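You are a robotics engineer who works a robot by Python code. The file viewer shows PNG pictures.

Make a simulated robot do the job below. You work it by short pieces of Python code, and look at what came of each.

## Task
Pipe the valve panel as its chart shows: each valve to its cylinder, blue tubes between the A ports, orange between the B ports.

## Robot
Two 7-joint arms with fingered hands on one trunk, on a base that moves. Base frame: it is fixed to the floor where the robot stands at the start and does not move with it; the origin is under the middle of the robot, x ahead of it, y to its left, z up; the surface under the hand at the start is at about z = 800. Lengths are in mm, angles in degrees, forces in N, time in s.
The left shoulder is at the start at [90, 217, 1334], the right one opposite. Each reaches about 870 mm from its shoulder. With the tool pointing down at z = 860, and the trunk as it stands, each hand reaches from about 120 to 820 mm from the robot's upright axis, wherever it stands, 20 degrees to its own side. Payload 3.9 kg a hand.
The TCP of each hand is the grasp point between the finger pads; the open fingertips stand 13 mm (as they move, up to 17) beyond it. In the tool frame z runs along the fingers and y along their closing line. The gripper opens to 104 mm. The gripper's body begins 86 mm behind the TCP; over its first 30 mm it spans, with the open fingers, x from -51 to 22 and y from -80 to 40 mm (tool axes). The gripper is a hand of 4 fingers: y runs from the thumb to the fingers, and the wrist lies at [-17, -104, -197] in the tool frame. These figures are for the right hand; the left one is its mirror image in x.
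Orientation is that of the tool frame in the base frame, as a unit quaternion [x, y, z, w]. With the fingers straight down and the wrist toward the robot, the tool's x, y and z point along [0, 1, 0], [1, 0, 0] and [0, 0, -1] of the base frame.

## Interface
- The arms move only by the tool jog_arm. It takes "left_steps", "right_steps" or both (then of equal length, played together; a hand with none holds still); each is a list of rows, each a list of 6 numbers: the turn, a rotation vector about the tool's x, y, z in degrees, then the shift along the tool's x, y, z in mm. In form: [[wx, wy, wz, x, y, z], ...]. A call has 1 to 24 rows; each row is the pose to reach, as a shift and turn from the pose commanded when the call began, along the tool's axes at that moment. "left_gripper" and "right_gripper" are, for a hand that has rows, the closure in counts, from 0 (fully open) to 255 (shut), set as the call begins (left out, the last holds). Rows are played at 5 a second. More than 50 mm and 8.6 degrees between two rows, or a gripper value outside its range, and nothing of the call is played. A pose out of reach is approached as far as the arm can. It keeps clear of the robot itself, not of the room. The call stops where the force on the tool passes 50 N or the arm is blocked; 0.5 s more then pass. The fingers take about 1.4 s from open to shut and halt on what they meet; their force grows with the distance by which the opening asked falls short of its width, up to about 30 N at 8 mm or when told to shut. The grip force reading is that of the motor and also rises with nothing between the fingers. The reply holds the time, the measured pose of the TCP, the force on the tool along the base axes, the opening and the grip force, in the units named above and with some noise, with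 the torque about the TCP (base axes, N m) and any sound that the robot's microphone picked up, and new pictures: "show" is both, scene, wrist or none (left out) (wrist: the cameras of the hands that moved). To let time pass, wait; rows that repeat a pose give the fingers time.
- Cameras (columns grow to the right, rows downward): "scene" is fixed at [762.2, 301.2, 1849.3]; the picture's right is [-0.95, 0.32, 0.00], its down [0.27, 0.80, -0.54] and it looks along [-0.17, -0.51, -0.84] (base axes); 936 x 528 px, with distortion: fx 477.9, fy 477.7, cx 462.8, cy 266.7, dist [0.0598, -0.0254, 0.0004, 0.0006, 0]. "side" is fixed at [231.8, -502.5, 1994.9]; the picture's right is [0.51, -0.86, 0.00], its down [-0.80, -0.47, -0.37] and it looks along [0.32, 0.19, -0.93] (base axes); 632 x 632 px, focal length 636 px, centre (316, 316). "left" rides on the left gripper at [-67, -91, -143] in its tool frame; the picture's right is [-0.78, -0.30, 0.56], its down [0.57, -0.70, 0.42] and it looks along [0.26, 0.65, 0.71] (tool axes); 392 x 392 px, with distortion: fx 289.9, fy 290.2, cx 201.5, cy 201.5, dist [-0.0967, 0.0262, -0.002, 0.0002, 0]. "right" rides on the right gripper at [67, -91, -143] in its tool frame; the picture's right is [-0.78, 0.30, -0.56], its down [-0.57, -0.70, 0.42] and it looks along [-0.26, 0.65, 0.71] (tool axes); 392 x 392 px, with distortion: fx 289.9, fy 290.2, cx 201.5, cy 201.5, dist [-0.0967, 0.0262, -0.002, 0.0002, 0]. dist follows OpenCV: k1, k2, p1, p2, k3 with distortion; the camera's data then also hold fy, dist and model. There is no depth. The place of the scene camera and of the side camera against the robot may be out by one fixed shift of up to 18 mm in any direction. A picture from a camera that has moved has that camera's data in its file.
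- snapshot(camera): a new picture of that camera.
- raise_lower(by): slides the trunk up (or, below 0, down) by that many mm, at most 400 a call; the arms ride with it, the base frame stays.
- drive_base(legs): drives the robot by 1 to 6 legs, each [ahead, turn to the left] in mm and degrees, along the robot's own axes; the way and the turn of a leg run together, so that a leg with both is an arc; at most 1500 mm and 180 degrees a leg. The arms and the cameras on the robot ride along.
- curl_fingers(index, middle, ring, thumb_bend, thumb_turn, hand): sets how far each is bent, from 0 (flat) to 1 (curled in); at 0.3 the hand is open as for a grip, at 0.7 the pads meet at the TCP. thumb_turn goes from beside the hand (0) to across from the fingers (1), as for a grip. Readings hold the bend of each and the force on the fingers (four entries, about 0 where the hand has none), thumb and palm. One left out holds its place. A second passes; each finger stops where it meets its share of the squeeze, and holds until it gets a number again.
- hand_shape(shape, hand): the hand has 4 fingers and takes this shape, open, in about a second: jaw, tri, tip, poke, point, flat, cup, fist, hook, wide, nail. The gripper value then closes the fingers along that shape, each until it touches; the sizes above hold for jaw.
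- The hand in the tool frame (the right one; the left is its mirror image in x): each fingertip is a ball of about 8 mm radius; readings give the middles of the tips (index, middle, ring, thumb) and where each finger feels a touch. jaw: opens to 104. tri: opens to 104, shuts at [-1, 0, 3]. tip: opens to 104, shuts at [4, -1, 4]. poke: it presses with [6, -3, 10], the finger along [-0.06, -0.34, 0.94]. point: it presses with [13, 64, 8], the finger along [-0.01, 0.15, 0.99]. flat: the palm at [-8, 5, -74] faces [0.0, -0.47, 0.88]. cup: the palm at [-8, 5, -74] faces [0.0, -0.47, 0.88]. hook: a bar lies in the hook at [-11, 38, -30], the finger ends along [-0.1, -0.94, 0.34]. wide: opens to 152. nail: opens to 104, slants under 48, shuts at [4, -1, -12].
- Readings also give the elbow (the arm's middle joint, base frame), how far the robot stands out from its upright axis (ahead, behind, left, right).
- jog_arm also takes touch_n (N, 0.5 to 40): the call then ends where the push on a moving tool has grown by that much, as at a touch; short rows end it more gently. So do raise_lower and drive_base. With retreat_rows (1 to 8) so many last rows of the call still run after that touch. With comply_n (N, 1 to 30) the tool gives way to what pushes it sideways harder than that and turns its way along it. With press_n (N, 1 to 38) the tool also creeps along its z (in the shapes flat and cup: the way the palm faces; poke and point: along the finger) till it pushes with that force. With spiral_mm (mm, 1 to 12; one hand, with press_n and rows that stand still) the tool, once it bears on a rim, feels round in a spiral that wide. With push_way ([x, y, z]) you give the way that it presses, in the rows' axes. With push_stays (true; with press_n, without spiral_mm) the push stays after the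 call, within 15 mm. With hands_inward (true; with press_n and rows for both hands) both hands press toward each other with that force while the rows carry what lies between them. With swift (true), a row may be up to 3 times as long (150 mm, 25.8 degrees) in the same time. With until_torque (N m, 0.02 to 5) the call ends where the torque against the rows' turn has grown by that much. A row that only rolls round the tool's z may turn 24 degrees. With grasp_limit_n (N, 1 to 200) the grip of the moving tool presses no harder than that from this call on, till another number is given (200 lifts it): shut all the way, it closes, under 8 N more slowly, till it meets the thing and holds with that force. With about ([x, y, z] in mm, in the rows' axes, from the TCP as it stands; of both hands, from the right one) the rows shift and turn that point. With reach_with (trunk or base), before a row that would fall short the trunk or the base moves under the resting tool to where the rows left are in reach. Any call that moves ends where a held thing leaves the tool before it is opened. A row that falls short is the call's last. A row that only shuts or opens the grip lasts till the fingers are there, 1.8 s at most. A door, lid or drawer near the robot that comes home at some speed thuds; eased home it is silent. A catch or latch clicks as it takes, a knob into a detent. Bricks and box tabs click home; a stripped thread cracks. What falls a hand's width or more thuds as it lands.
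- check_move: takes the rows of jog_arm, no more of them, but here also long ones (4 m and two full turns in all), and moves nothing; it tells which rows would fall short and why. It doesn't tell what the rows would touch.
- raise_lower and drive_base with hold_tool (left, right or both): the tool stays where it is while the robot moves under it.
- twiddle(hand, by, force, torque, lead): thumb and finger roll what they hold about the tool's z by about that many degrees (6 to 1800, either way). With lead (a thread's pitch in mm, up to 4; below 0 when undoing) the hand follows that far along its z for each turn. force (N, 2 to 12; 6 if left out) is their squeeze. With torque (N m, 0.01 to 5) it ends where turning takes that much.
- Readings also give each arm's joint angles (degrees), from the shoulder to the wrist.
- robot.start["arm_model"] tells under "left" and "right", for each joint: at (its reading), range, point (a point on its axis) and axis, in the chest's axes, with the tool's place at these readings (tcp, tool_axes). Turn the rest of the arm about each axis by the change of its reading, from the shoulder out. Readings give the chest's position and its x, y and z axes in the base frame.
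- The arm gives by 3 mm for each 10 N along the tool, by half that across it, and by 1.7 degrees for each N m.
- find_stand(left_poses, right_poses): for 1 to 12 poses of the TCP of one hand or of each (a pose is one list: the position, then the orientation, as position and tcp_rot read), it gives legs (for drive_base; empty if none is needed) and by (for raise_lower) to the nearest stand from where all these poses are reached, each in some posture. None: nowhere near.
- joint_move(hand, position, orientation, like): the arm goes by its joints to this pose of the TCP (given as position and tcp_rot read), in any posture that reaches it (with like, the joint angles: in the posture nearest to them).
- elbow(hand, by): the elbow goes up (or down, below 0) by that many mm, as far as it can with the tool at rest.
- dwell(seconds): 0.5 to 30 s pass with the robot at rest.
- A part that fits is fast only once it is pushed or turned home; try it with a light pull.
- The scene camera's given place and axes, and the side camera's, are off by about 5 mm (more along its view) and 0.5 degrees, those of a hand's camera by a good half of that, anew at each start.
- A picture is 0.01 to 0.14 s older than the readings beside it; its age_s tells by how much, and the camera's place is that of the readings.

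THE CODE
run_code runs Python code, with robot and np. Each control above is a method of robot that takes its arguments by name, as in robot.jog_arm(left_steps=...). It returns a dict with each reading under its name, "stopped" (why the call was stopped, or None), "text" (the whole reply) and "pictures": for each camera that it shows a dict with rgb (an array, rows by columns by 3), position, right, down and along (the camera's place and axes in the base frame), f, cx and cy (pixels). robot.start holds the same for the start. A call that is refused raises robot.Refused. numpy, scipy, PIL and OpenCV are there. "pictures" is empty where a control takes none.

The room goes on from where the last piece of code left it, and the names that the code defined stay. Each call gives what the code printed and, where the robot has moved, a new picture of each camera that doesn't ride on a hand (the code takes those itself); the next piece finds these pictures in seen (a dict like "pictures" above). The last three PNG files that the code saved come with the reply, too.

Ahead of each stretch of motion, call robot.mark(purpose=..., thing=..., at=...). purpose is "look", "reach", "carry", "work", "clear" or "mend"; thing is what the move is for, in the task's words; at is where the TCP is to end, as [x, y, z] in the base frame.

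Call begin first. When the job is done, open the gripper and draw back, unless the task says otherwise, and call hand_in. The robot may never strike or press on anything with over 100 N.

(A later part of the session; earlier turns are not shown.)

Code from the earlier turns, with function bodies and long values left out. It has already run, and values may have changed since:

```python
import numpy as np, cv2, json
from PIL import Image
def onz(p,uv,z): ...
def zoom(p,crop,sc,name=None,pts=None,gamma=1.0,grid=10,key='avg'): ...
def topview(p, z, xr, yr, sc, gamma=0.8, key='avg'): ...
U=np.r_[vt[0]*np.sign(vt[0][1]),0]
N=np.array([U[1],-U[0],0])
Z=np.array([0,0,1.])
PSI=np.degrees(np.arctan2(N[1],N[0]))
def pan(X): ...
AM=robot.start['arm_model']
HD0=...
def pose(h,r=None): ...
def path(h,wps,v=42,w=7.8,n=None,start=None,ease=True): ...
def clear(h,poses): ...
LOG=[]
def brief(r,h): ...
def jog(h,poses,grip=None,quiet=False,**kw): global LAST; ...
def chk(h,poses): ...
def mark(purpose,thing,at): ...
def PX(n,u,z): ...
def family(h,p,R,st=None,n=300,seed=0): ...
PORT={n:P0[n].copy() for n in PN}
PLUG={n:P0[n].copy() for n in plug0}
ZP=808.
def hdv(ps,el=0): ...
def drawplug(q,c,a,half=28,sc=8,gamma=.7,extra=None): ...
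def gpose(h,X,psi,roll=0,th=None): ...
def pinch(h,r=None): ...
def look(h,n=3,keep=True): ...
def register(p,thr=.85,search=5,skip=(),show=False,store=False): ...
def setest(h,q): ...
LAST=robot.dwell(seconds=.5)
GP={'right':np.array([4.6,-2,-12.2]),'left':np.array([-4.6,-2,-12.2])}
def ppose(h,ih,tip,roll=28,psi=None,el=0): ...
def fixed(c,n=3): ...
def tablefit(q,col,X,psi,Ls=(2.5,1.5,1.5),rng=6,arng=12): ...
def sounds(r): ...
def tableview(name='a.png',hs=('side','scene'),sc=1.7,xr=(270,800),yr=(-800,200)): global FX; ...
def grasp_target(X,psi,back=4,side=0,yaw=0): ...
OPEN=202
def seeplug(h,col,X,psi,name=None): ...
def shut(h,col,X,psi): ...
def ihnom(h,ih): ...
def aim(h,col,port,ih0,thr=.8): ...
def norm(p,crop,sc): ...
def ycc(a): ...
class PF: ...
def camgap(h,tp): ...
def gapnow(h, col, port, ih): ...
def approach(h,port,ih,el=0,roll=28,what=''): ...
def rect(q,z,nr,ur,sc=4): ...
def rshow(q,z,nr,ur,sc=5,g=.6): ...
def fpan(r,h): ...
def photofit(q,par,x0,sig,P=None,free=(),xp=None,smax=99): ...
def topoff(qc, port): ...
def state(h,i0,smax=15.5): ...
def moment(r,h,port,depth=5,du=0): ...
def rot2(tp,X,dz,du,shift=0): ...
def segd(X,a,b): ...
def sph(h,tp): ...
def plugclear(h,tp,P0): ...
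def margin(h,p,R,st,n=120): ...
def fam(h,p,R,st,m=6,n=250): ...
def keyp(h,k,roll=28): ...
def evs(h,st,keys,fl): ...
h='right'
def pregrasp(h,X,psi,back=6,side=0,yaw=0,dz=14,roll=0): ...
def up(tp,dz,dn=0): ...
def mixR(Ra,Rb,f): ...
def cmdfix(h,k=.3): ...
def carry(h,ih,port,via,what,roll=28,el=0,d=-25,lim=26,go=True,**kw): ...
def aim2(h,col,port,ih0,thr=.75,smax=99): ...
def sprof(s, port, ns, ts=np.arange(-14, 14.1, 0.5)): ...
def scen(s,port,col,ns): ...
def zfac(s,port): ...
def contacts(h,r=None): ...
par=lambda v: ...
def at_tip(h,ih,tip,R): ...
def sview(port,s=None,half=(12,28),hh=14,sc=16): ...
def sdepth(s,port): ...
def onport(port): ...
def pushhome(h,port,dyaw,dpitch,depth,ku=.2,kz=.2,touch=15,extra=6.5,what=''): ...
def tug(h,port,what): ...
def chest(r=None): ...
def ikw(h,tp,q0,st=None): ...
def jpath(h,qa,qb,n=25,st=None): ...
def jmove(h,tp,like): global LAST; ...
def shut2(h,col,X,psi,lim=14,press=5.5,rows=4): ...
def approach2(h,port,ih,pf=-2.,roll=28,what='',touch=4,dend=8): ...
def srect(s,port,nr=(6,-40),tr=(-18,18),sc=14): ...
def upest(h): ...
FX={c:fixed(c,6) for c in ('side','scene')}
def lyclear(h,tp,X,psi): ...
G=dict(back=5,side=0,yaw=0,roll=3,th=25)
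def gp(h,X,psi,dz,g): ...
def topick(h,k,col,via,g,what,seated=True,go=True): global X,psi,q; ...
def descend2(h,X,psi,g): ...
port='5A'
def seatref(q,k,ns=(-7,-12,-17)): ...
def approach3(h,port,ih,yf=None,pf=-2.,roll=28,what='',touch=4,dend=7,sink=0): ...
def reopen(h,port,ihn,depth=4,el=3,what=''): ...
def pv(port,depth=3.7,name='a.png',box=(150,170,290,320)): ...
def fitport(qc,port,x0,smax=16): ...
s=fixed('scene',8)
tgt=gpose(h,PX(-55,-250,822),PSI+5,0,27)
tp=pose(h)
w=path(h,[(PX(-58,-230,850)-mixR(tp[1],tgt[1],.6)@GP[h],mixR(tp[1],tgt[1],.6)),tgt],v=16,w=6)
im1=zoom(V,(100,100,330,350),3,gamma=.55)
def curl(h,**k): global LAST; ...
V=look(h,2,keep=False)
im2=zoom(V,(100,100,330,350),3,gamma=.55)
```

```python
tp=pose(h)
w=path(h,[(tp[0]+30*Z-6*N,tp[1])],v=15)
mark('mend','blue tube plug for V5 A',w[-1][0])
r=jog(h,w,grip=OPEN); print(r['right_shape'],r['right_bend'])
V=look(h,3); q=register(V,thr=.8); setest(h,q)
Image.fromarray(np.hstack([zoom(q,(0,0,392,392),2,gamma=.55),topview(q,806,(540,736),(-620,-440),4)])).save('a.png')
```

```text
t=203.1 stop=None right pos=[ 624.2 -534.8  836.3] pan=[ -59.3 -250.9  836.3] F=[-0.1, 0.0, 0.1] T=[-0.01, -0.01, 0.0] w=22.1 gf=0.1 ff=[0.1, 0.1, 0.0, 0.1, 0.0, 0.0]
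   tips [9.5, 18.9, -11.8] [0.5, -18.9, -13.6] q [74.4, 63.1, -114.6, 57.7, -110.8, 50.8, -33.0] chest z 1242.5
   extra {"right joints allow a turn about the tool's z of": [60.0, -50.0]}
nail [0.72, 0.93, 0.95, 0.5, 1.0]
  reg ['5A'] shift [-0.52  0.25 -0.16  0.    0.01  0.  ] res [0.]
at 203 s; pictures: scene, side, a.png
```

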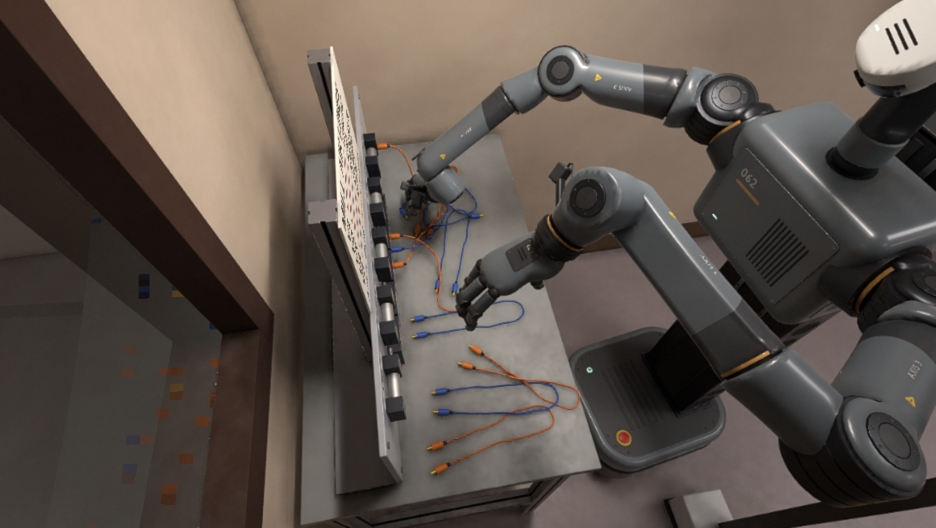

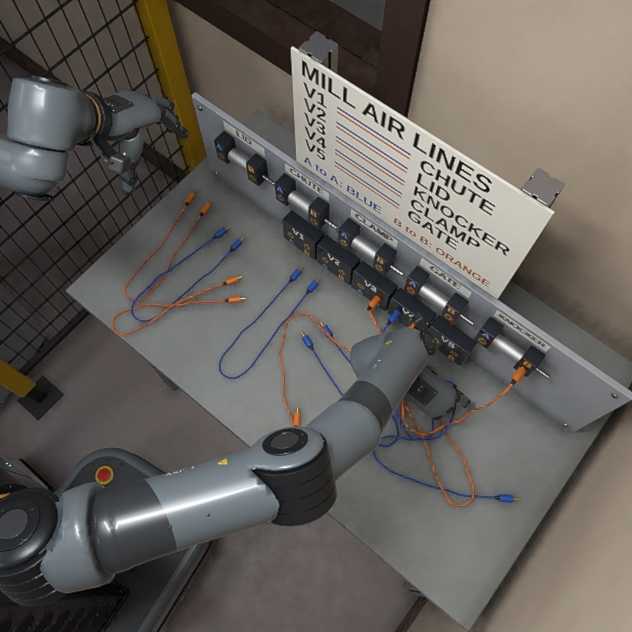

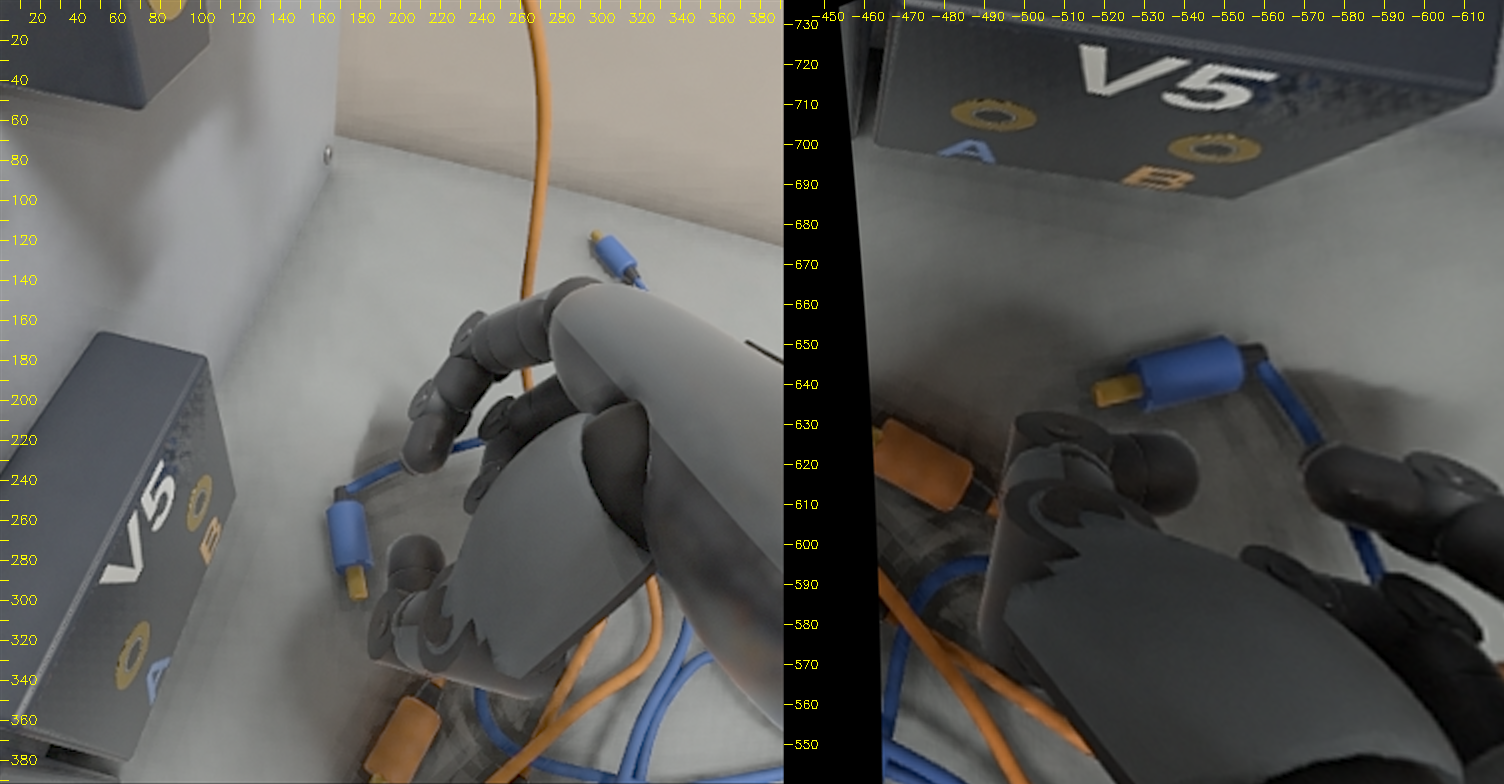

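```python
X,psi=tablefit(q,'b',np.array([642,-539,ZP]),105,rng=6,arng=12); PLUG['B5a']=X; HD0['B5a']=psi
g=dict(G,back=5.5,yaw=-6,roll=0,th=24)
tgt=gp(h,X,psi,14,g); end=gp(h,X,psi,0,g); print(clear(h,[end]),plugclear(h,end,PORT['KB']),lyclear(h,end,np.array([620,-474,ZP]),59))
tp=pose(h)
R5=mixR(tp[1],tgt[1],.5); w=path(h,[(PX(-62,-250,850)-R5@GP[h],R5),up(tgt,14),tgt]); print(len(w)); c=chk(h,w)
print(ikw(h,end,LAST['right_joint angles']))
```

```text
plug [ 642.56 -538.75  105.18] pan [ -41. -252.] [33]
('table', (np.float64(-0.8), 0, 0), 'panel', (np.float64(-5.8), 0, 2)) (np.float64(29.4), 16) (48.0, 4)
15
check: right hand would fall short: row 10, 11, 12, 13, 14, 15 (row 10: joint 7 at its end (1 is at the shoulder); short by 2.0 mm and 3.0 degrees; the last pose is in reach with the trunk moved by -100.0 mm; with reach_with the robot looks for a place from which the rows are in reach)
right fingertips at the last pose, as now bent (base frame): [[664.0, -540.0, 825.0], [642.0, -571.0, 849.0], [638.0, -591.0, 849.0], [627.0, -547.0, 825.0]] ('table', (np.float64(13.2), 14, 0), 'panel', (np.float64(-5.8), 14, 2))
(array([  58.14697616,   54.07666338,  -98.39255213,   18.32394488, -162.        ,  -49.18050339,  -45.74897564]), np.float64(130.36750884670874), np.float64(-3.6760551217294193))
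at 203 s; pictures: scene, side
```

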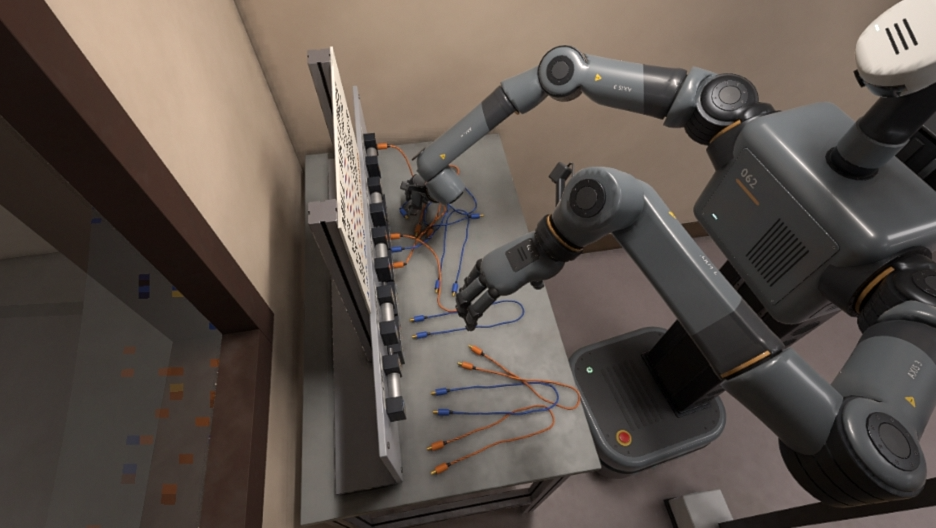

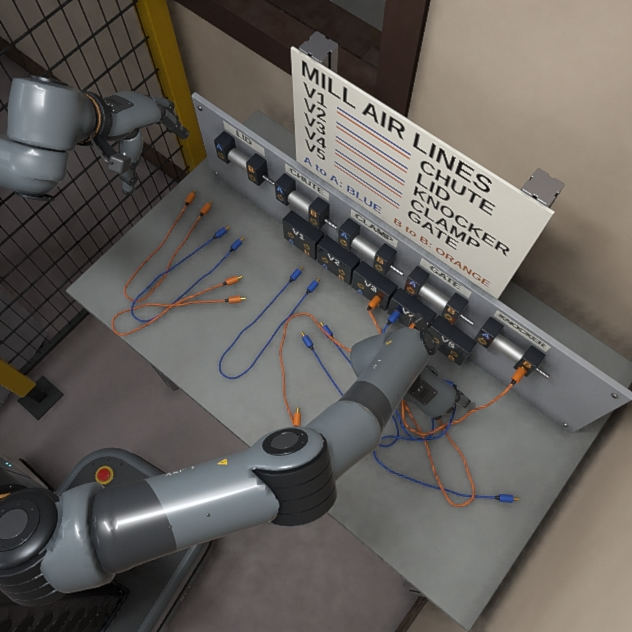

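```python
print(np.array([pan(onz(q,np.array([[120.,247]]),820))[0]]).round(1) if True else '')
for yaw in (-10,-15,-20,-25):
  for th in (24,):
    g=dict(G,back=5.5,yaw=yaw,roll=0,th=th); end=gp(h,X,psi,0,g); print(yaw,clear(h,[end])[3],clear(h,[gp(h,X,psi,14,g)])[3],plugclear(h,end,PORT['KB']))
    for z in (1243,1180,1140):
        Q,E=family(h,*end,(0,0,0,z),n=150); k=(Q[:,5]>0)
        if k.any():
            rg=np.array(AM[h]['range']); m=np.minimum(Q-rg[:,0],rg[:,1]-Q).min(1)*k; i=m.argmax(); print('    ',z,round(m[i]),Q[i].round().astype(int),E[i].round())
```

```text
[[  -0.5 -252.7  820. ]]
-10 (np.float64(-2.7), 0, 2) (np.float64(-2.7), 0, 2) (np.float64(34.2), 16)
     1140 26 [  60   63 -121   28   19   49  126] [ 270. -438. 1090.]
-15 (np.float64(0.0), 0, 1) (np.float64(-1.8), 0, 1) (np.float64(40.2), 16)
     1180 25 [  56   60 -121   27   23   44  126] [ 269. -432. 1109.]
     1140 34 [  58   69 -109   36    6   41  133] [ 254. -453. 1101.]
-20 (np.float64(1.1), 0, 1) (np.float64(-0.4), 0, 1) (np.float64(46.4), 16)
     1180 32 [  53   65 -104   34    6   36  134] [ 253. -447. 1116.]
     1140 35 [  59   72 -109   44    4   34  137] [ 245. -462. 1115.]
-25 (np.float64(3.0), 0, 1) (np.float64(1.7), 0, 1) (np.float64(51.3), 15)
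     1243 20 [  51   53 -126   22   37   35  126] [ 269. -412. 1131.]
     1180 36 [  56   69 -108   43    9   28  136] [ 248. -456. 1135.]
     1140 28 [  58   75 -105   48   -2   29  144] [ 235. -468. 1121.]
at 203 s; pictures: none, as the robot has not moved
```

```python
a_,l_=hdv(psi),hdv(psi+90); hh=50
Tt=X+19*a_+13*l_; Cc=Tt-23.5*hdv(hh+90)+1*hdv(hh)
pre=gpose(h,Cc+[0,0,18],hh,0,24); tp=pose(h)
w=path(h,[(PX(-52,-250,842)-mixR(tp[1],pre[1],.6)@GP[h],mixR(tp[1],pre[1],.6)),pre]); c=chk(h,w+[gpose(h,Cc+19*hdv(-5)+[0,0,2],hh,0,24)])
if c['text'].startswith('every'):
    mark('mend','turn the blue plug on the table',pre[0])
    r=jog(h,w,grip=178)
    q,X,psi=seeplug(h,'b',X,psi)
    p,R=pose(h); tips=p+np.array(r['right_fingertips'])[[0,3]]@R.T
    print('tips in plug frame',[np.array([(t-X)@hdv(psi),(t-X)@hdv(psi+90),t[2]-ZP]).round(1) for t in tips])
    Image.fromarray(zoom(q,(100,130,300,350),4,gamma=.55)).save('a.png')
```

```text
check: every row is in reach
right fingertips at the last pose, as now bent (base frame): [[678.0, -552.0, 813.0], [641.0, -556.0, 837.0], [622.0, -566.0, 837.0], [648.0, -529.0, 813.0]] ('table', (np.float64(1.2), 9, 0), 'panel', (np.float64(3.8), 9, 0))
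t=205.4 stop=None right pos=[ 646.  -538.4  815.4] pan=[ -37.2 -251.1  815.4] F=[-0.4, 0.2, 0.4] T=[-0.01, -0.02, -0.04] w=31.6 gf=0.1 ff=[0.0, 0.0, 0.0, 0.0, 0.1, 0.0]
   tips [8.7, 23.0, -11.2] [-0.1, -24.1, -14.3] q [52.7, 69.6, -96.0, 48.0, -68.0, 12.2, -133.1] chest z 1245.1
   extra {"right joints allow a turn about the tool's z of": [60.0, 0.0]}
  reg ['5A', '5B'] shift [ 0.64  1.05 -0.1   0.   -0.    0.01] res [0.1 0.1]
  plug [ 641.95 -538.31  102.43] pan [ -41. -252.] [28]
tips in plug frame [array([-18.8, -18.6,  19.6]), array([19.6, 10.2, 21.3])]
at 205 s; pictures: scene, side, a.png
```

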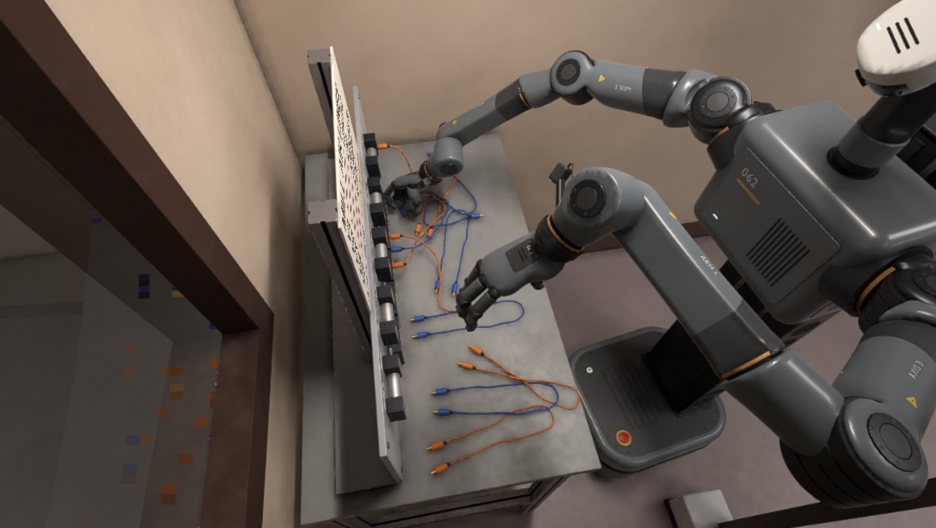

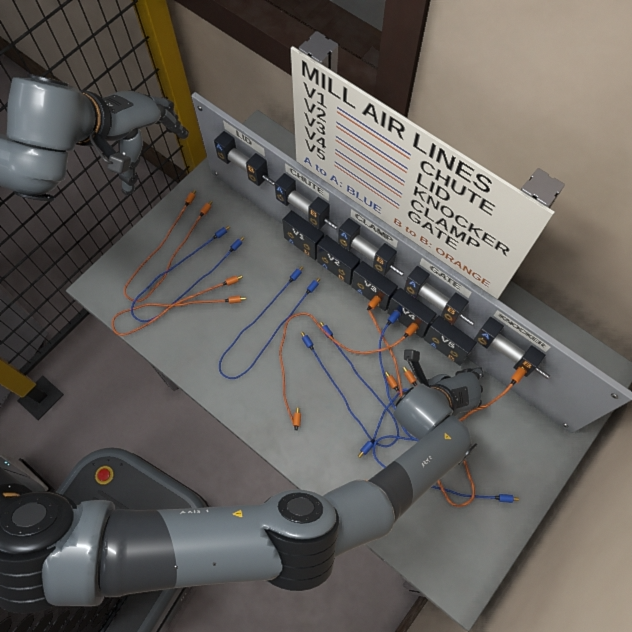

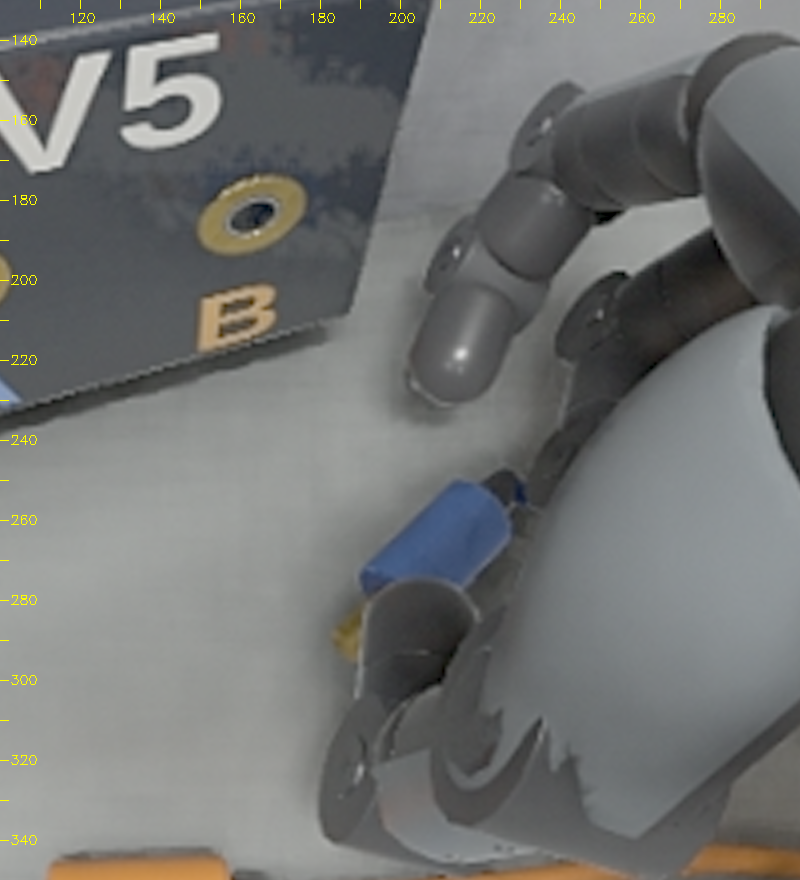

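```python
tp=pose(h); sh=3.3*hdv(psi+90)-1.5*hdv(psi); dz=pinch(h)[2]-ZP-2.5
w=[(tp[0]+sh-f*dz*Z,tp[1]) for f in (.3,.65,.9,1)]
r=jog(h,w,touch_n=3); tp=pose(h); print(pinch(h)[2]-ZP)
w=[(tp[0]+s_*hdv(-8),tp[1]) for s_ in (2,6,10,14,18,20)]; print(clear(h,w))
r=jog(h,w,grip=OPEN,touch_n=4)
V=look(h,2); q=register(V,thr=.8); setest(h,q)
X,psi=tablefit(q,'b',X+[8,-2,0],60,rng=9,arng=30)
Image.fromarray(np.hstack([drawplug(q,X,hdv(psi),half=60,sc=5,gamma=.55),cv2.resize(q['rgb'],(600,600))])).save('a.png')
```

```text
t=206.6 stop=None right pos=[ 642.7 -539.9  798.2] pan=[ -40.2 -253.1  798.2] F=[0.1, 0.5, 0.4] T=[-0.02, 0.02, -0.02] w=31.6 gf=0.2 ff=[0.0, 0.0, 0.0, 0.0, 0.0, 0.0]
   tips [8.7, 23.0, -11.2] [-0.1, -24.1, -14.3] q [48.7, 67.4, -92.1, 44.9, -64.9, 11.6, -138.5] chest z 1245.1
   extra {"right joints allow a turn about the tool's z of": [50.0, 0.0]}
2.915058876013404
('table', (np.float64(2.2), 0, 0), 'panel', (np.float64(4.6), 5, 0))
t=208.4 stop=stopped in row 6 (right hand): the force on the tool changed by as much as was asked; the commanded pose now lies on the row's line, as far along as the tool got right pos=[ 658.1 -541.8  800.2] pan=[ -24.7 -252.6  800.2] F=[-0.1, -0.5, 3.1] T=[0.03, -0.02, 0.01] w=21.5 gf=6.8 ff=[6.7, 0.1, 0.0, 0.0, 6.5, 0.1]
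   tips [9.6, 17.4, -12.2] [0.9, -19.4, -12.7] q [47.5, 63.4, -87.9, 38.6, -61.9, 14.0, -144.6] chest z 1245.1
   extra {'right_touch': [[5.6, 12.8, -5.8], None, None, [2.3, -13.8, -6.1]], "right joints allow a turn about the tool's z of": [40.0, 0.0], 'stopped in row 6 (right hand)': "the force on the tool changed by as much as was asked; the commanded pose now lies on the row's line, as far along as the tool got"}
  reg ['5A', '5B'] shift [ 0.58  0.35  0.11  0.01 -0.01 -0.  ] res [0.1 0.1]
  plug [ 659.06 -539.39  103.18] pan [ -24. -250.] [33]
at 208 s; pictures: scene, side, a.png
```

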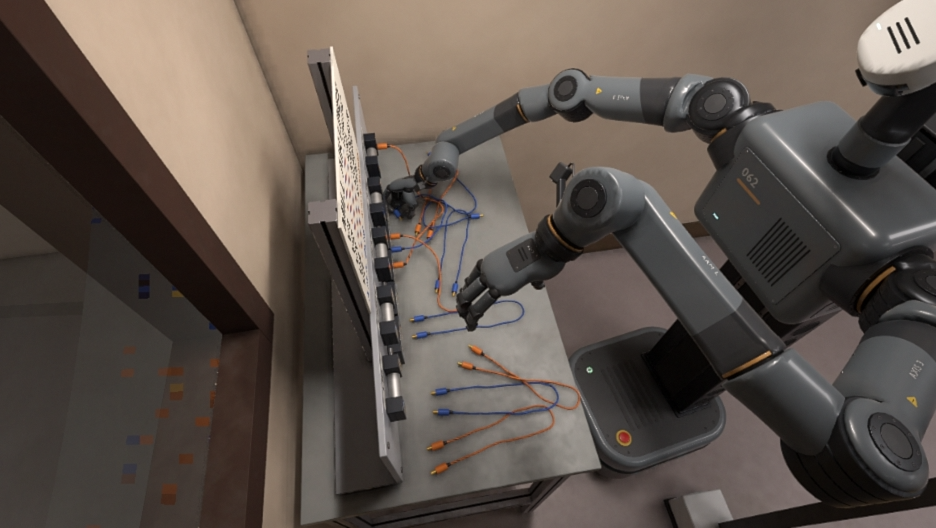

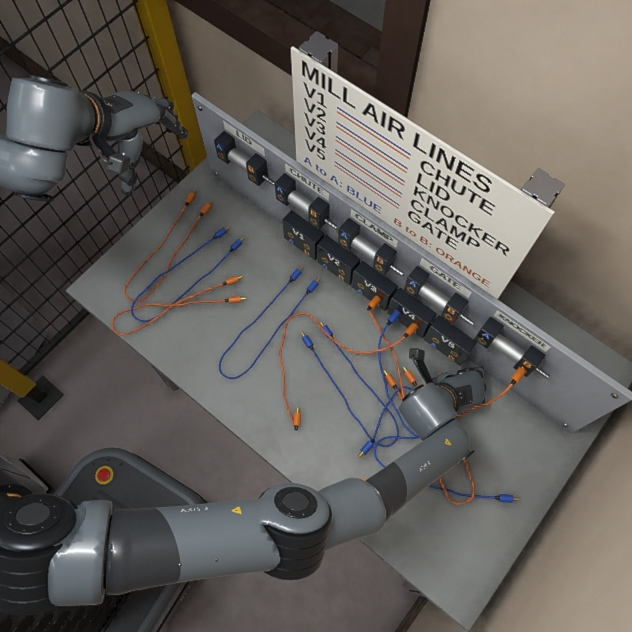

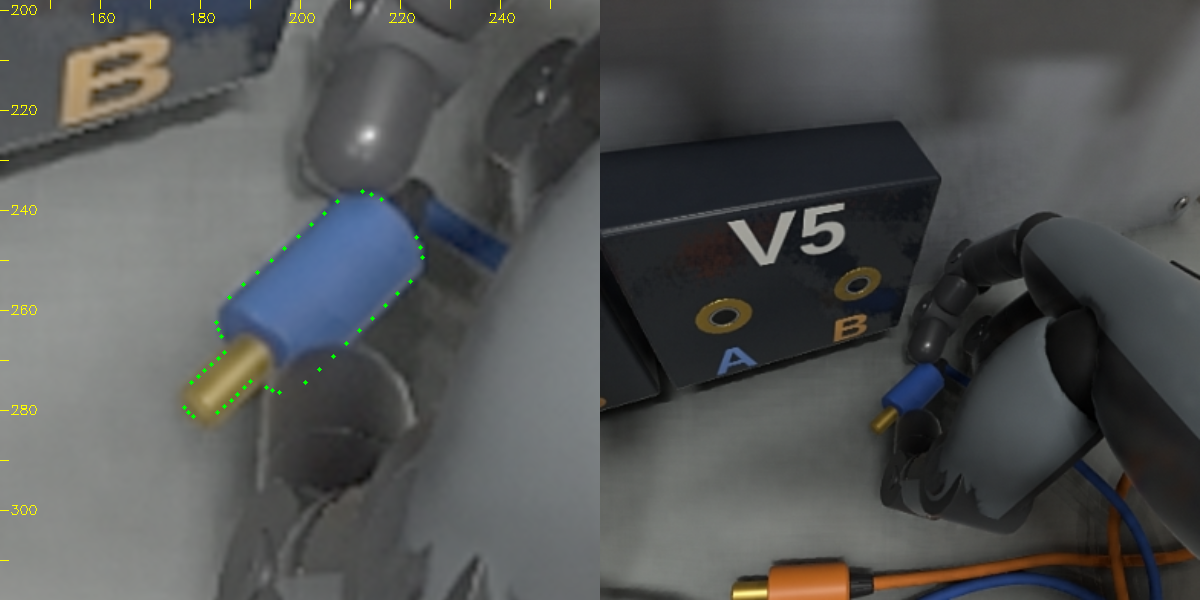

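```python
tp=pose(h); g0=pinch(h); print('plug rel pinch',(X-g0).round(1))
t1=gpose(h,np.r_[630,-548,ZP+3],-10,0,26); print(camgap(h,t1))
w=path(h,[(tp[0]+4*Z-5*N,tp[1]),up(t1,3),t1],v=12); c=chk(h,w)
mark('mend','turn the blue plug on the table',t1[0]); cmdfix(h)
r=jog(h,w,touch_n=6)
V=look(h,2); q=register(V,thr=.8); setest(h,q)
X,psi=tablefit(q,'b',np.r_[pinch(h)[:2],ZP],43,rng=9,arng=18)
Image.fromarray(np.hstack([drawplug(q,X,hdv(psi),half=60,sc=5,gamma=.55),cv2.resize(q['rgb'],(600,600))])).save('a.png')
```

```text
plug rel pinch [ 1.2  2.1 -4.2]
('cam n max', np.float64(-20.8), 'z', np.float64(958.0), np.float64(993.0), 'u', np.float64(-175.0))
check: every row is in reach
right fingertips at the last pose, as now bent (base frame): [[625.0, -567.0, 810.0], [597.0, -537.0, 843.0], [580.0, -527.0, 841.0], [631.0, -531.0, 810.0]] ('table', (np.float64(2.2), 9, 0), 'panel', (np.float64(8.1), 0, 0))
t=210.9 stop=None right pos=[ 629.  -550.7  798. ] pan=[ -52.1 -265.8  798. ] F=[0.0, -0.4, 4.9] T=[-0.01, -0.01, 0.03] w=21.6 gf=0.4 ff=[4.1, 0.1, 0.0, 0.1, 1.6, 0.1]
   tips [9.6, 17.4, -12.2] [0.2, -18.9, -13.0] q [69.5, 52.4, -118.9, 40.0, -98.6, 49.8, -36.3] chest z 1244.2
   extra {'right_touch': [[5.9, 13.3, -10.1], None, None, [5.4, -14.5, -4.6]], "right joints allow a turn about the tool's z of": [30.0, -60.0]}
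  reg ['5B'] shift [ 0.05  0.11 -0.04  0.   -0.    0.  ] res [0.]
  plug [ 630.99 -549.51   41.21] pan [ -50. -264.] [23]
at 211 s; pictures: scene, side, a.png
```

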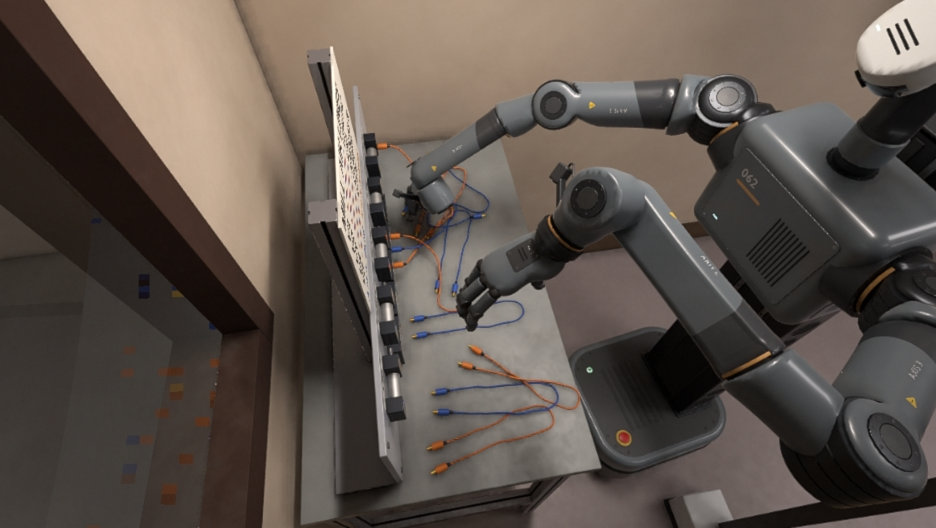

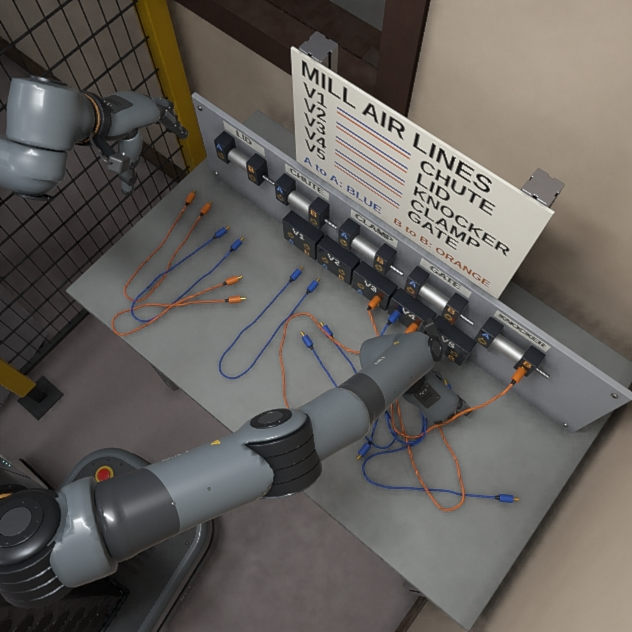

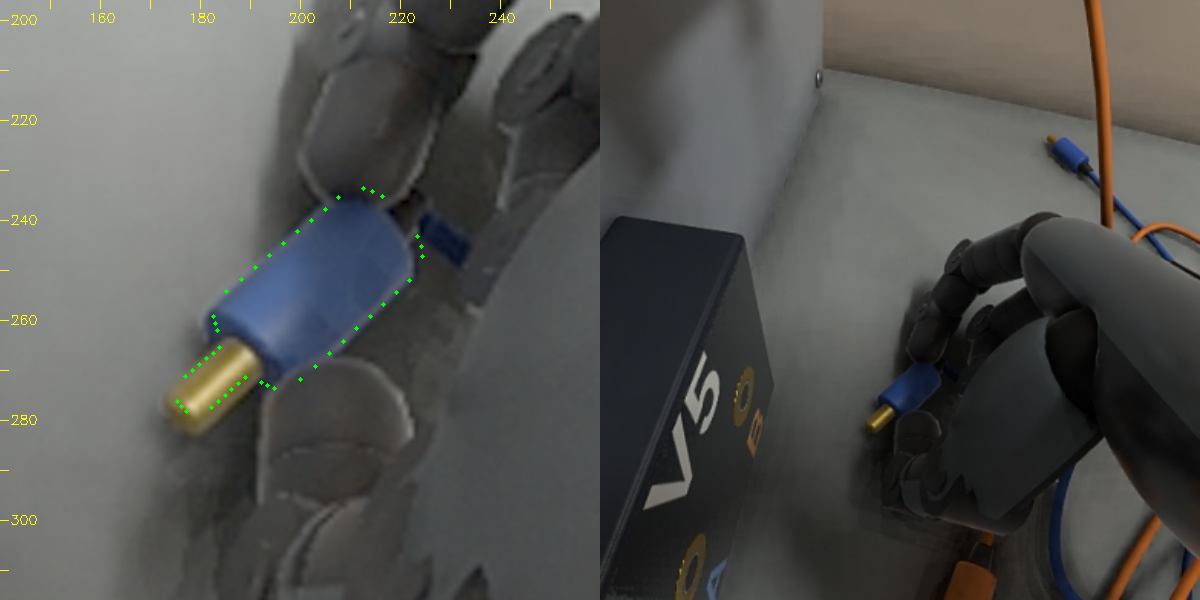

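```python
g=dict(G,back=5.5,yaw=-4,roll=1.5,th=25)
tp=pose(h); tgt=gp(h,X,psi,15,g)
w=[(tp[0]+1.5*Z,tp[1]),(tp[0]+7*Z,tp[1])]; w+=path(h,[(.5*(tp[0]+7*Z+tgt[0])+6*Z,mixR(tp[1],tgt[1],.5)),tgt],start=w[-1]); c=chk(h,w)
mark('reach','blue tube plug for V5 A',tgt[0]); cmdfix(h)
r=jog(h,w,grip=185)
q,X,psi=seeplug(h,'b',X,psi)
print('pinch off',(pinch(h)-grasp_target(X,psi,g['back'])[0]).round(1))
Image.fromarray(np.hstack([drawplug(q,X,hdv(psi),half=45,sc=6,gamma=.55),cv2.resize(q['rgb'],(540,540))])).save('a.png')
```

```text
check: every row is in reach
right fingertips at the last pose, as now bent (base frame): [[639.0, -568.0, 823.0], [601.0, -565.0, 848.0], [582.0, -572.0, 848.0], [616.0, -539.0, 823.0]] ('table', (np.float64(3.1), 0, 0), 'panel', (np.float64(20.9), 0, 19))
t=213.4 stop=None right pos=[ 629.1 -553.4  810.6] pan=[ -51.6 -268.5  810.6] F=[-0.2, -0.2, 0.0] T=[0.0, -0.02, 0.01] w=29.0 gf=0.0 ff=[0.1, 0.0, 0.1, 0.0, 0.0, 0.1]
   tips [9.0, 20.9, -12.4] [0.9, -23.3, -13.4] q [62.7, 70.3, -111.5, 51.2, -84.1, 14.0, -97.1] chest z 1244.1
   extra {"right joints allow a turn about the tool's z of": [60.0, -10.0]}
  reg ['5A', '5B'] shift [ 0.16 -0.4   0.52 -0.   -0.01 -0.  ] res [0. 0.]
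  plug [ 635.49 -545.01   47.21] pan [ -47. -259.] [0]
pinch off [-3.5 -4.3 16.3]
at 213 s; pictures: scene, side, a.png
```

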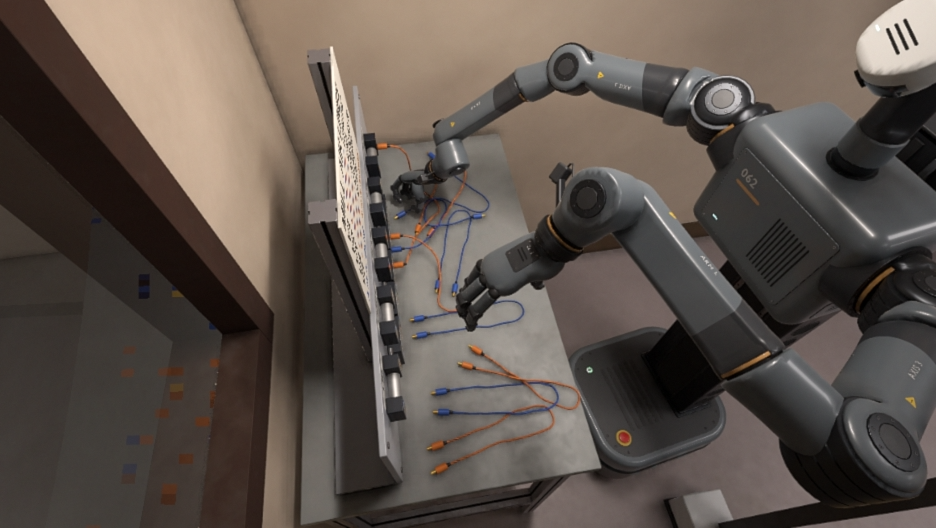

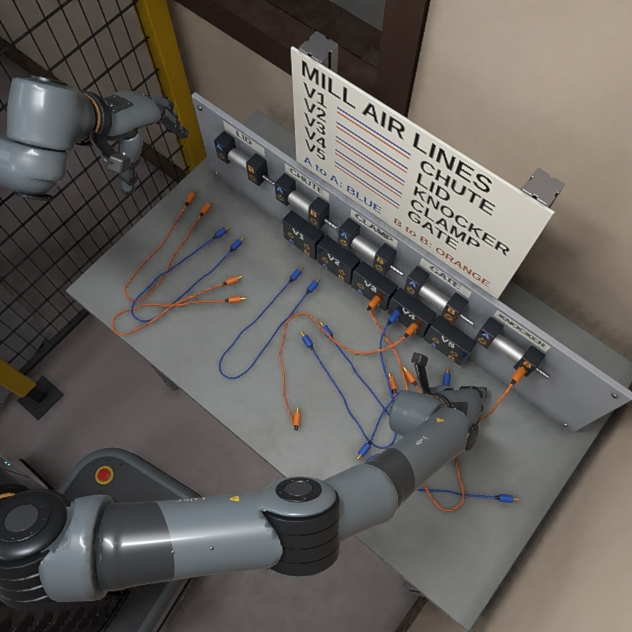

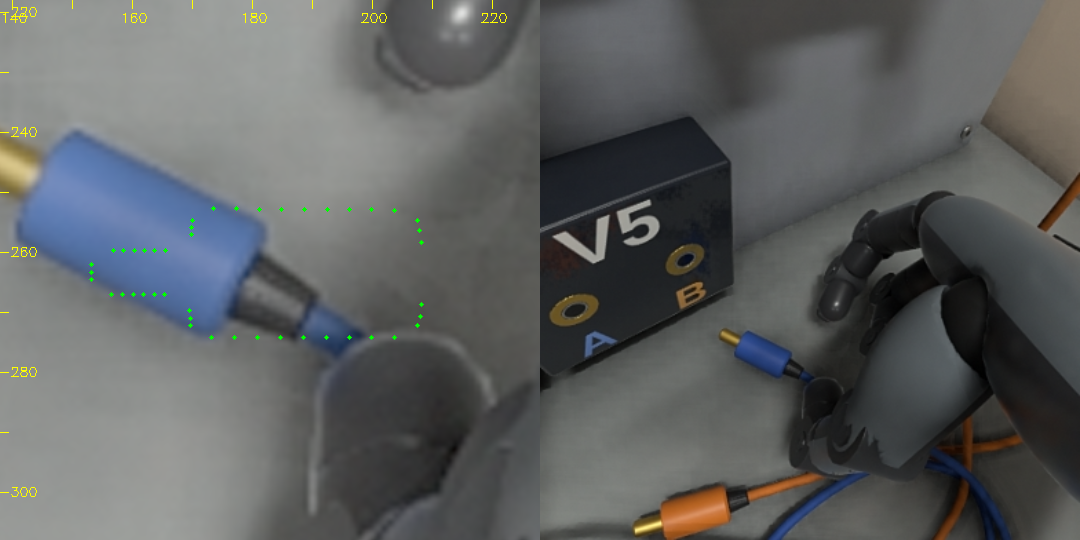

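```python
X0=onz(q,np.array([[162.,257]]),ZP)[0]; X,psi=tablefit(q,'b',X0,18,rng=4.5,arng=18)
g=dict(G,back=5.5,yaw=-4,roll=2,th=24); end=gp(h,X,psi,0,g); print(clear(h,[end]),camgap(h,end))
w=path(h,[gp(h,X,psi,14,g)],v=15); mark('reach','blue tube plug for V5 A',end[0])
r=jog(h,w,grip=OPEN)
q,X,psi=seeplug(h,'b',X,psi); print('pinch off',(pinch(h)-grasp_target(X,psi,g['back'])[0]).round(1))
im0=drawplug(q,X,hdv(psi),half=45,sc=6,gamma=.55)
r=descend2(h,X,psi,g)
if pinch(h)[2]-ZP<2.2:
    q,ih,im=shut2(h,'b',X,psi,lim=16); Image.fromarray(np.hstack([im0,im])).save('a.png'); print(LAST['right_touch'])
```

```text
plug [ 650.47 -535.47   19.19] pan [ -33. -248.] [43]
('table', (np.float64(-1.5), 0, 0), 'panel', (np.float64(27.2), 0, 0)) ('cam n max', np.float64(-36.0), 'z', np.float64(957.0), np.float64(992.0), 'u', np.float64(-165.0))
t=214.8 stop=None right pos=[ 644.2 -537.5  809.6] pan=[ -39.1 -250.5  809.6] F=[0.9, -0.3, 0.5] T=[0.03, 0.02, 0.03] w=21.1 gf=0.1 ff=[0.0, 0.0, 0.0, 0.1, 0.1, 0.0]
   tips [9.1, 17.9, -12.0] [-0.1, -19.1, -12.7] q [71.8, 60.1, -121.0, 48.0, -97.2, 32.2, -58.8] chest z 1245.0
   extra {"right joints allow a turn about the tool's z of": [40.0, -40.0]}
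  no rings
  plug [ 651.43 -535.17   18.9 ] pan [ -32. -247.] [25]
pinch off [-1.5  0.6 13.7]
t=216.7 stop=stopped in row 7 (right hand): the force on the tool changed by as much as was asked; the commanded pose now lies on the row's line, as far along as the tool got right pos=[ 645.8 -538.1  795.3] pan=[ -37.4 -250.8  795.3] F=[0.5, 0.1, 1.0] T=[-0.01, 0.0, 0.02] w=21.1 gf=0.1 ff=[1.0, 0.0, 0.1, 0.0, 0.2, 0.0]
   tips [8.6, 16.4, -12.5] [-0.1, -19.1, -12.7] q [69.6, 57.6, -120.5, 44.5, -96.9, 31.6, -57.9] chest z 1244.9
   extra {'right_touch': [[4.4, 21.5, -5.1], None, None, None], "right joints allow a turn about the tool's z of": [40.0, -40.0], 'stopped in row 7 (right hand)': "the force on the tool changed by as much as was asked; the commanded pose now lies on the row's line, as far along as the tool got"}
   pinch height 0.1 off [-1.  -0.4] [array([ -2. , -23.1,  -8. ]), None] [[4.4, 21.5, -5.1], None, None, None]
t=218.7 stop=None right pos=[ 646.6 -536.9  794.3] pan=[ -36.8 -249.5  794.3] F=[-0.2, 0.9, 5.2] T=[0.01, 0.04, -0.04] w=9.1 gf=16.2 ff=[14.8, 0.0, 0.1, 0.0, 19.0, 0.0]
   tips [7.5, 8.0, -13.3] [0.1, -13.9, -14.7] q [69.2, 57.2, -120.3, 43.9, -96.7, 31.5, -58.1] chest z 1245.0
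   extra {'left_mean force': [0.09, 0.23, 0.16], 'right_mean force': [0.32, 0.49, 4.96], 'right_touch': [[5.8, 4.7, -13.2], None, None, [0.3, -7.8, -11.8]], "right joints allow a turn about the tool's z of": [30.0, -40.0]}
  plug [ 649.24 -532.97   21.27] pan [ -35. -245.] [13]
  gripped [3.99 2.82 1.02 6.7  0.7 ] [array([-0.7, -6.8,  1. ]), array([-2.5,  6.6, -1.8])]
[[5.8, 4.7, -13.2], None, None, [0.3, -7.8, -11.8]]
at 219 s; pictures: scene, side, a.png
```

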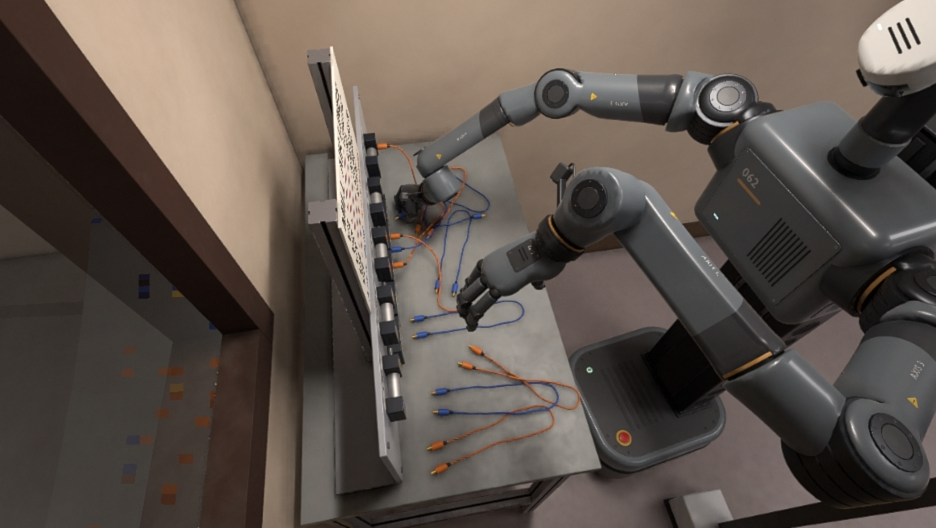

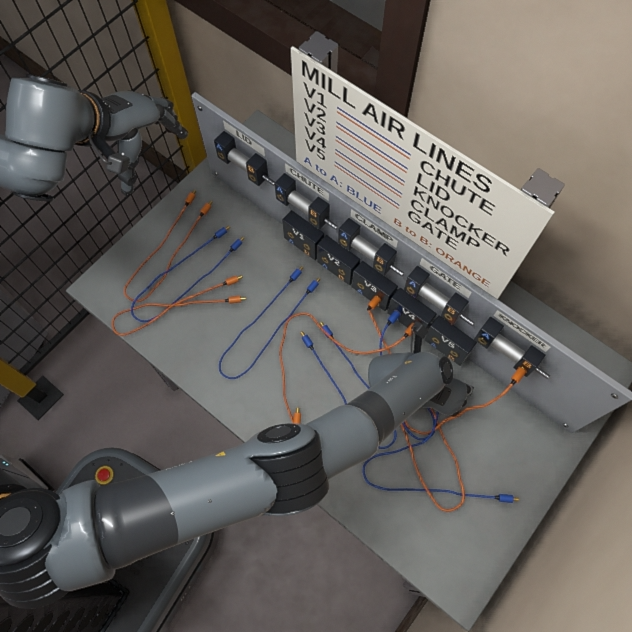

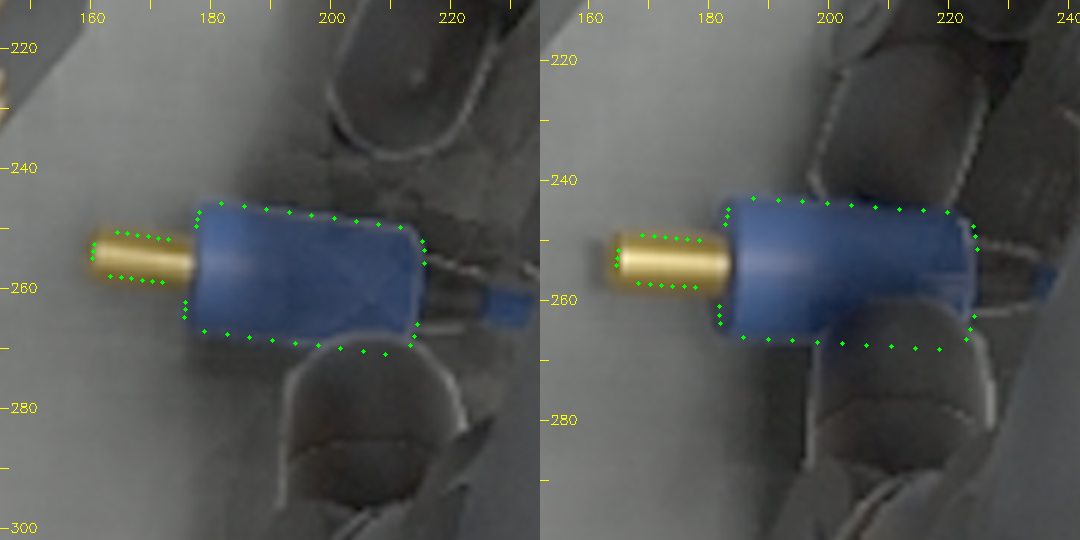

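```python
def carry2(h,ih,port,via,what,roll=28,el=0,d=-25,lim=16,go=True,back=10,**kw):
    p,R=pose(h); tgt=ppose(h,ih,PORT[port]+d*N,roll,PSI,el)
    head=[(p+4*Z,R),(p+13*Z,R)]
    vs=[(np.array(x,float),mixR(R,tgt[1],f)) for x,f in via]
    w=head+path(h,vs+([(tgt[0]-back*N+3*Z,tgt[1])] if back else [])+[tgt],start=head[-1],**kw)
    print(len(w)); c=chk(h,w[:24])
    if not go or not c['text'].startswith('every row') or len(w)>24: return w
    cmdfix(h); mark('carry',what,tgt[0]); return jog(h,w,grip=255,grasp_limit_n=lim)
ih=np.array([4.2,2.3,0,7,-2.]); p,R=pose(h)
r=carry2(h,ih,port,[(PX(-52,-228,835),.45)],'blue tube to V5 A',back=0,v=30)
print(contacts(h)); ih[2]=upest(h); ih[4]=0
q,ih,im=aim2(h,'b',port,ih); Image.fromarray(im).save('a.png'); seatref(q,'4B')
s=fixed('scene',10); Image.fromarray(srect(s,port,nr=(-10,-50))).save('b.png'); print('pin',scen(s,port,'p',[-25,-27,-29,-31]))
```

```text
9
check: every row is in reach
right fingertips at the last pose, as now bent (base frame): [[638.0, -486.0, 848.0], [607.0, -478.0, 885.0], [590.0, -466.0, 887.0], [640.0, -465.0, 859.0]] ('table', (np.float64(1.5), 0, 0), 'panel', (np.float64(24.2), 1, 0))
t=220.8 stop=None right pos=[ 639.6 -472.7  841. ] pan=[ -53.5 -187.1  841. ] F=[0.5, -0.1, -0.1] T=[-0.01, -0.04, 0.02] w=6.4 gf=7.3 ff=[7.0, 0.0, 0.0, 0.0, 6.7, 0.0]
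   tips [6.9, 8.4, -12.2] [-0.4, -14.2, -12.6] q [71.2, 64.8, -109.7, 51.7, -74.0, 48.3, -49.6] chest z 1246.0
   extra {'right_touch': [[6.0, 3.3, -11.8], None, None, [1.3, -9.5, -12.0]], "right joints allow a turn about the tool's z of": [40.0, -70.0]}
[array([ 0.3, -5.5, -0.1]), array([-1.3,  8. , -1.1])]
  reg ['5A', '5B'] shift [ 0.15  1.04 -0.64  0.01 -0.   -0.01] res [0.1 0.1]
  edge [ 3.9  2.3 -0.6  9.3 -0.2] photo [ 4.95  2.88 -0.6  11.78  2.93] rms 1.8 
  tip rel port [-26.15   1.46   0.24] axis [2.3 6.7]
   4B seen at du,width [(np.float64(0.84), np.float32(14.8)), (np.float64(1.1), np.float32(14.7)), (np.float64(1.38), np.float32(14.6))] rear end n -24.2
pin [(2.4, 13), (2.4, 22), (2.3, 29), (2.3, 32)]
at 222 s; pictures: scene, side, a.png, b.png
```

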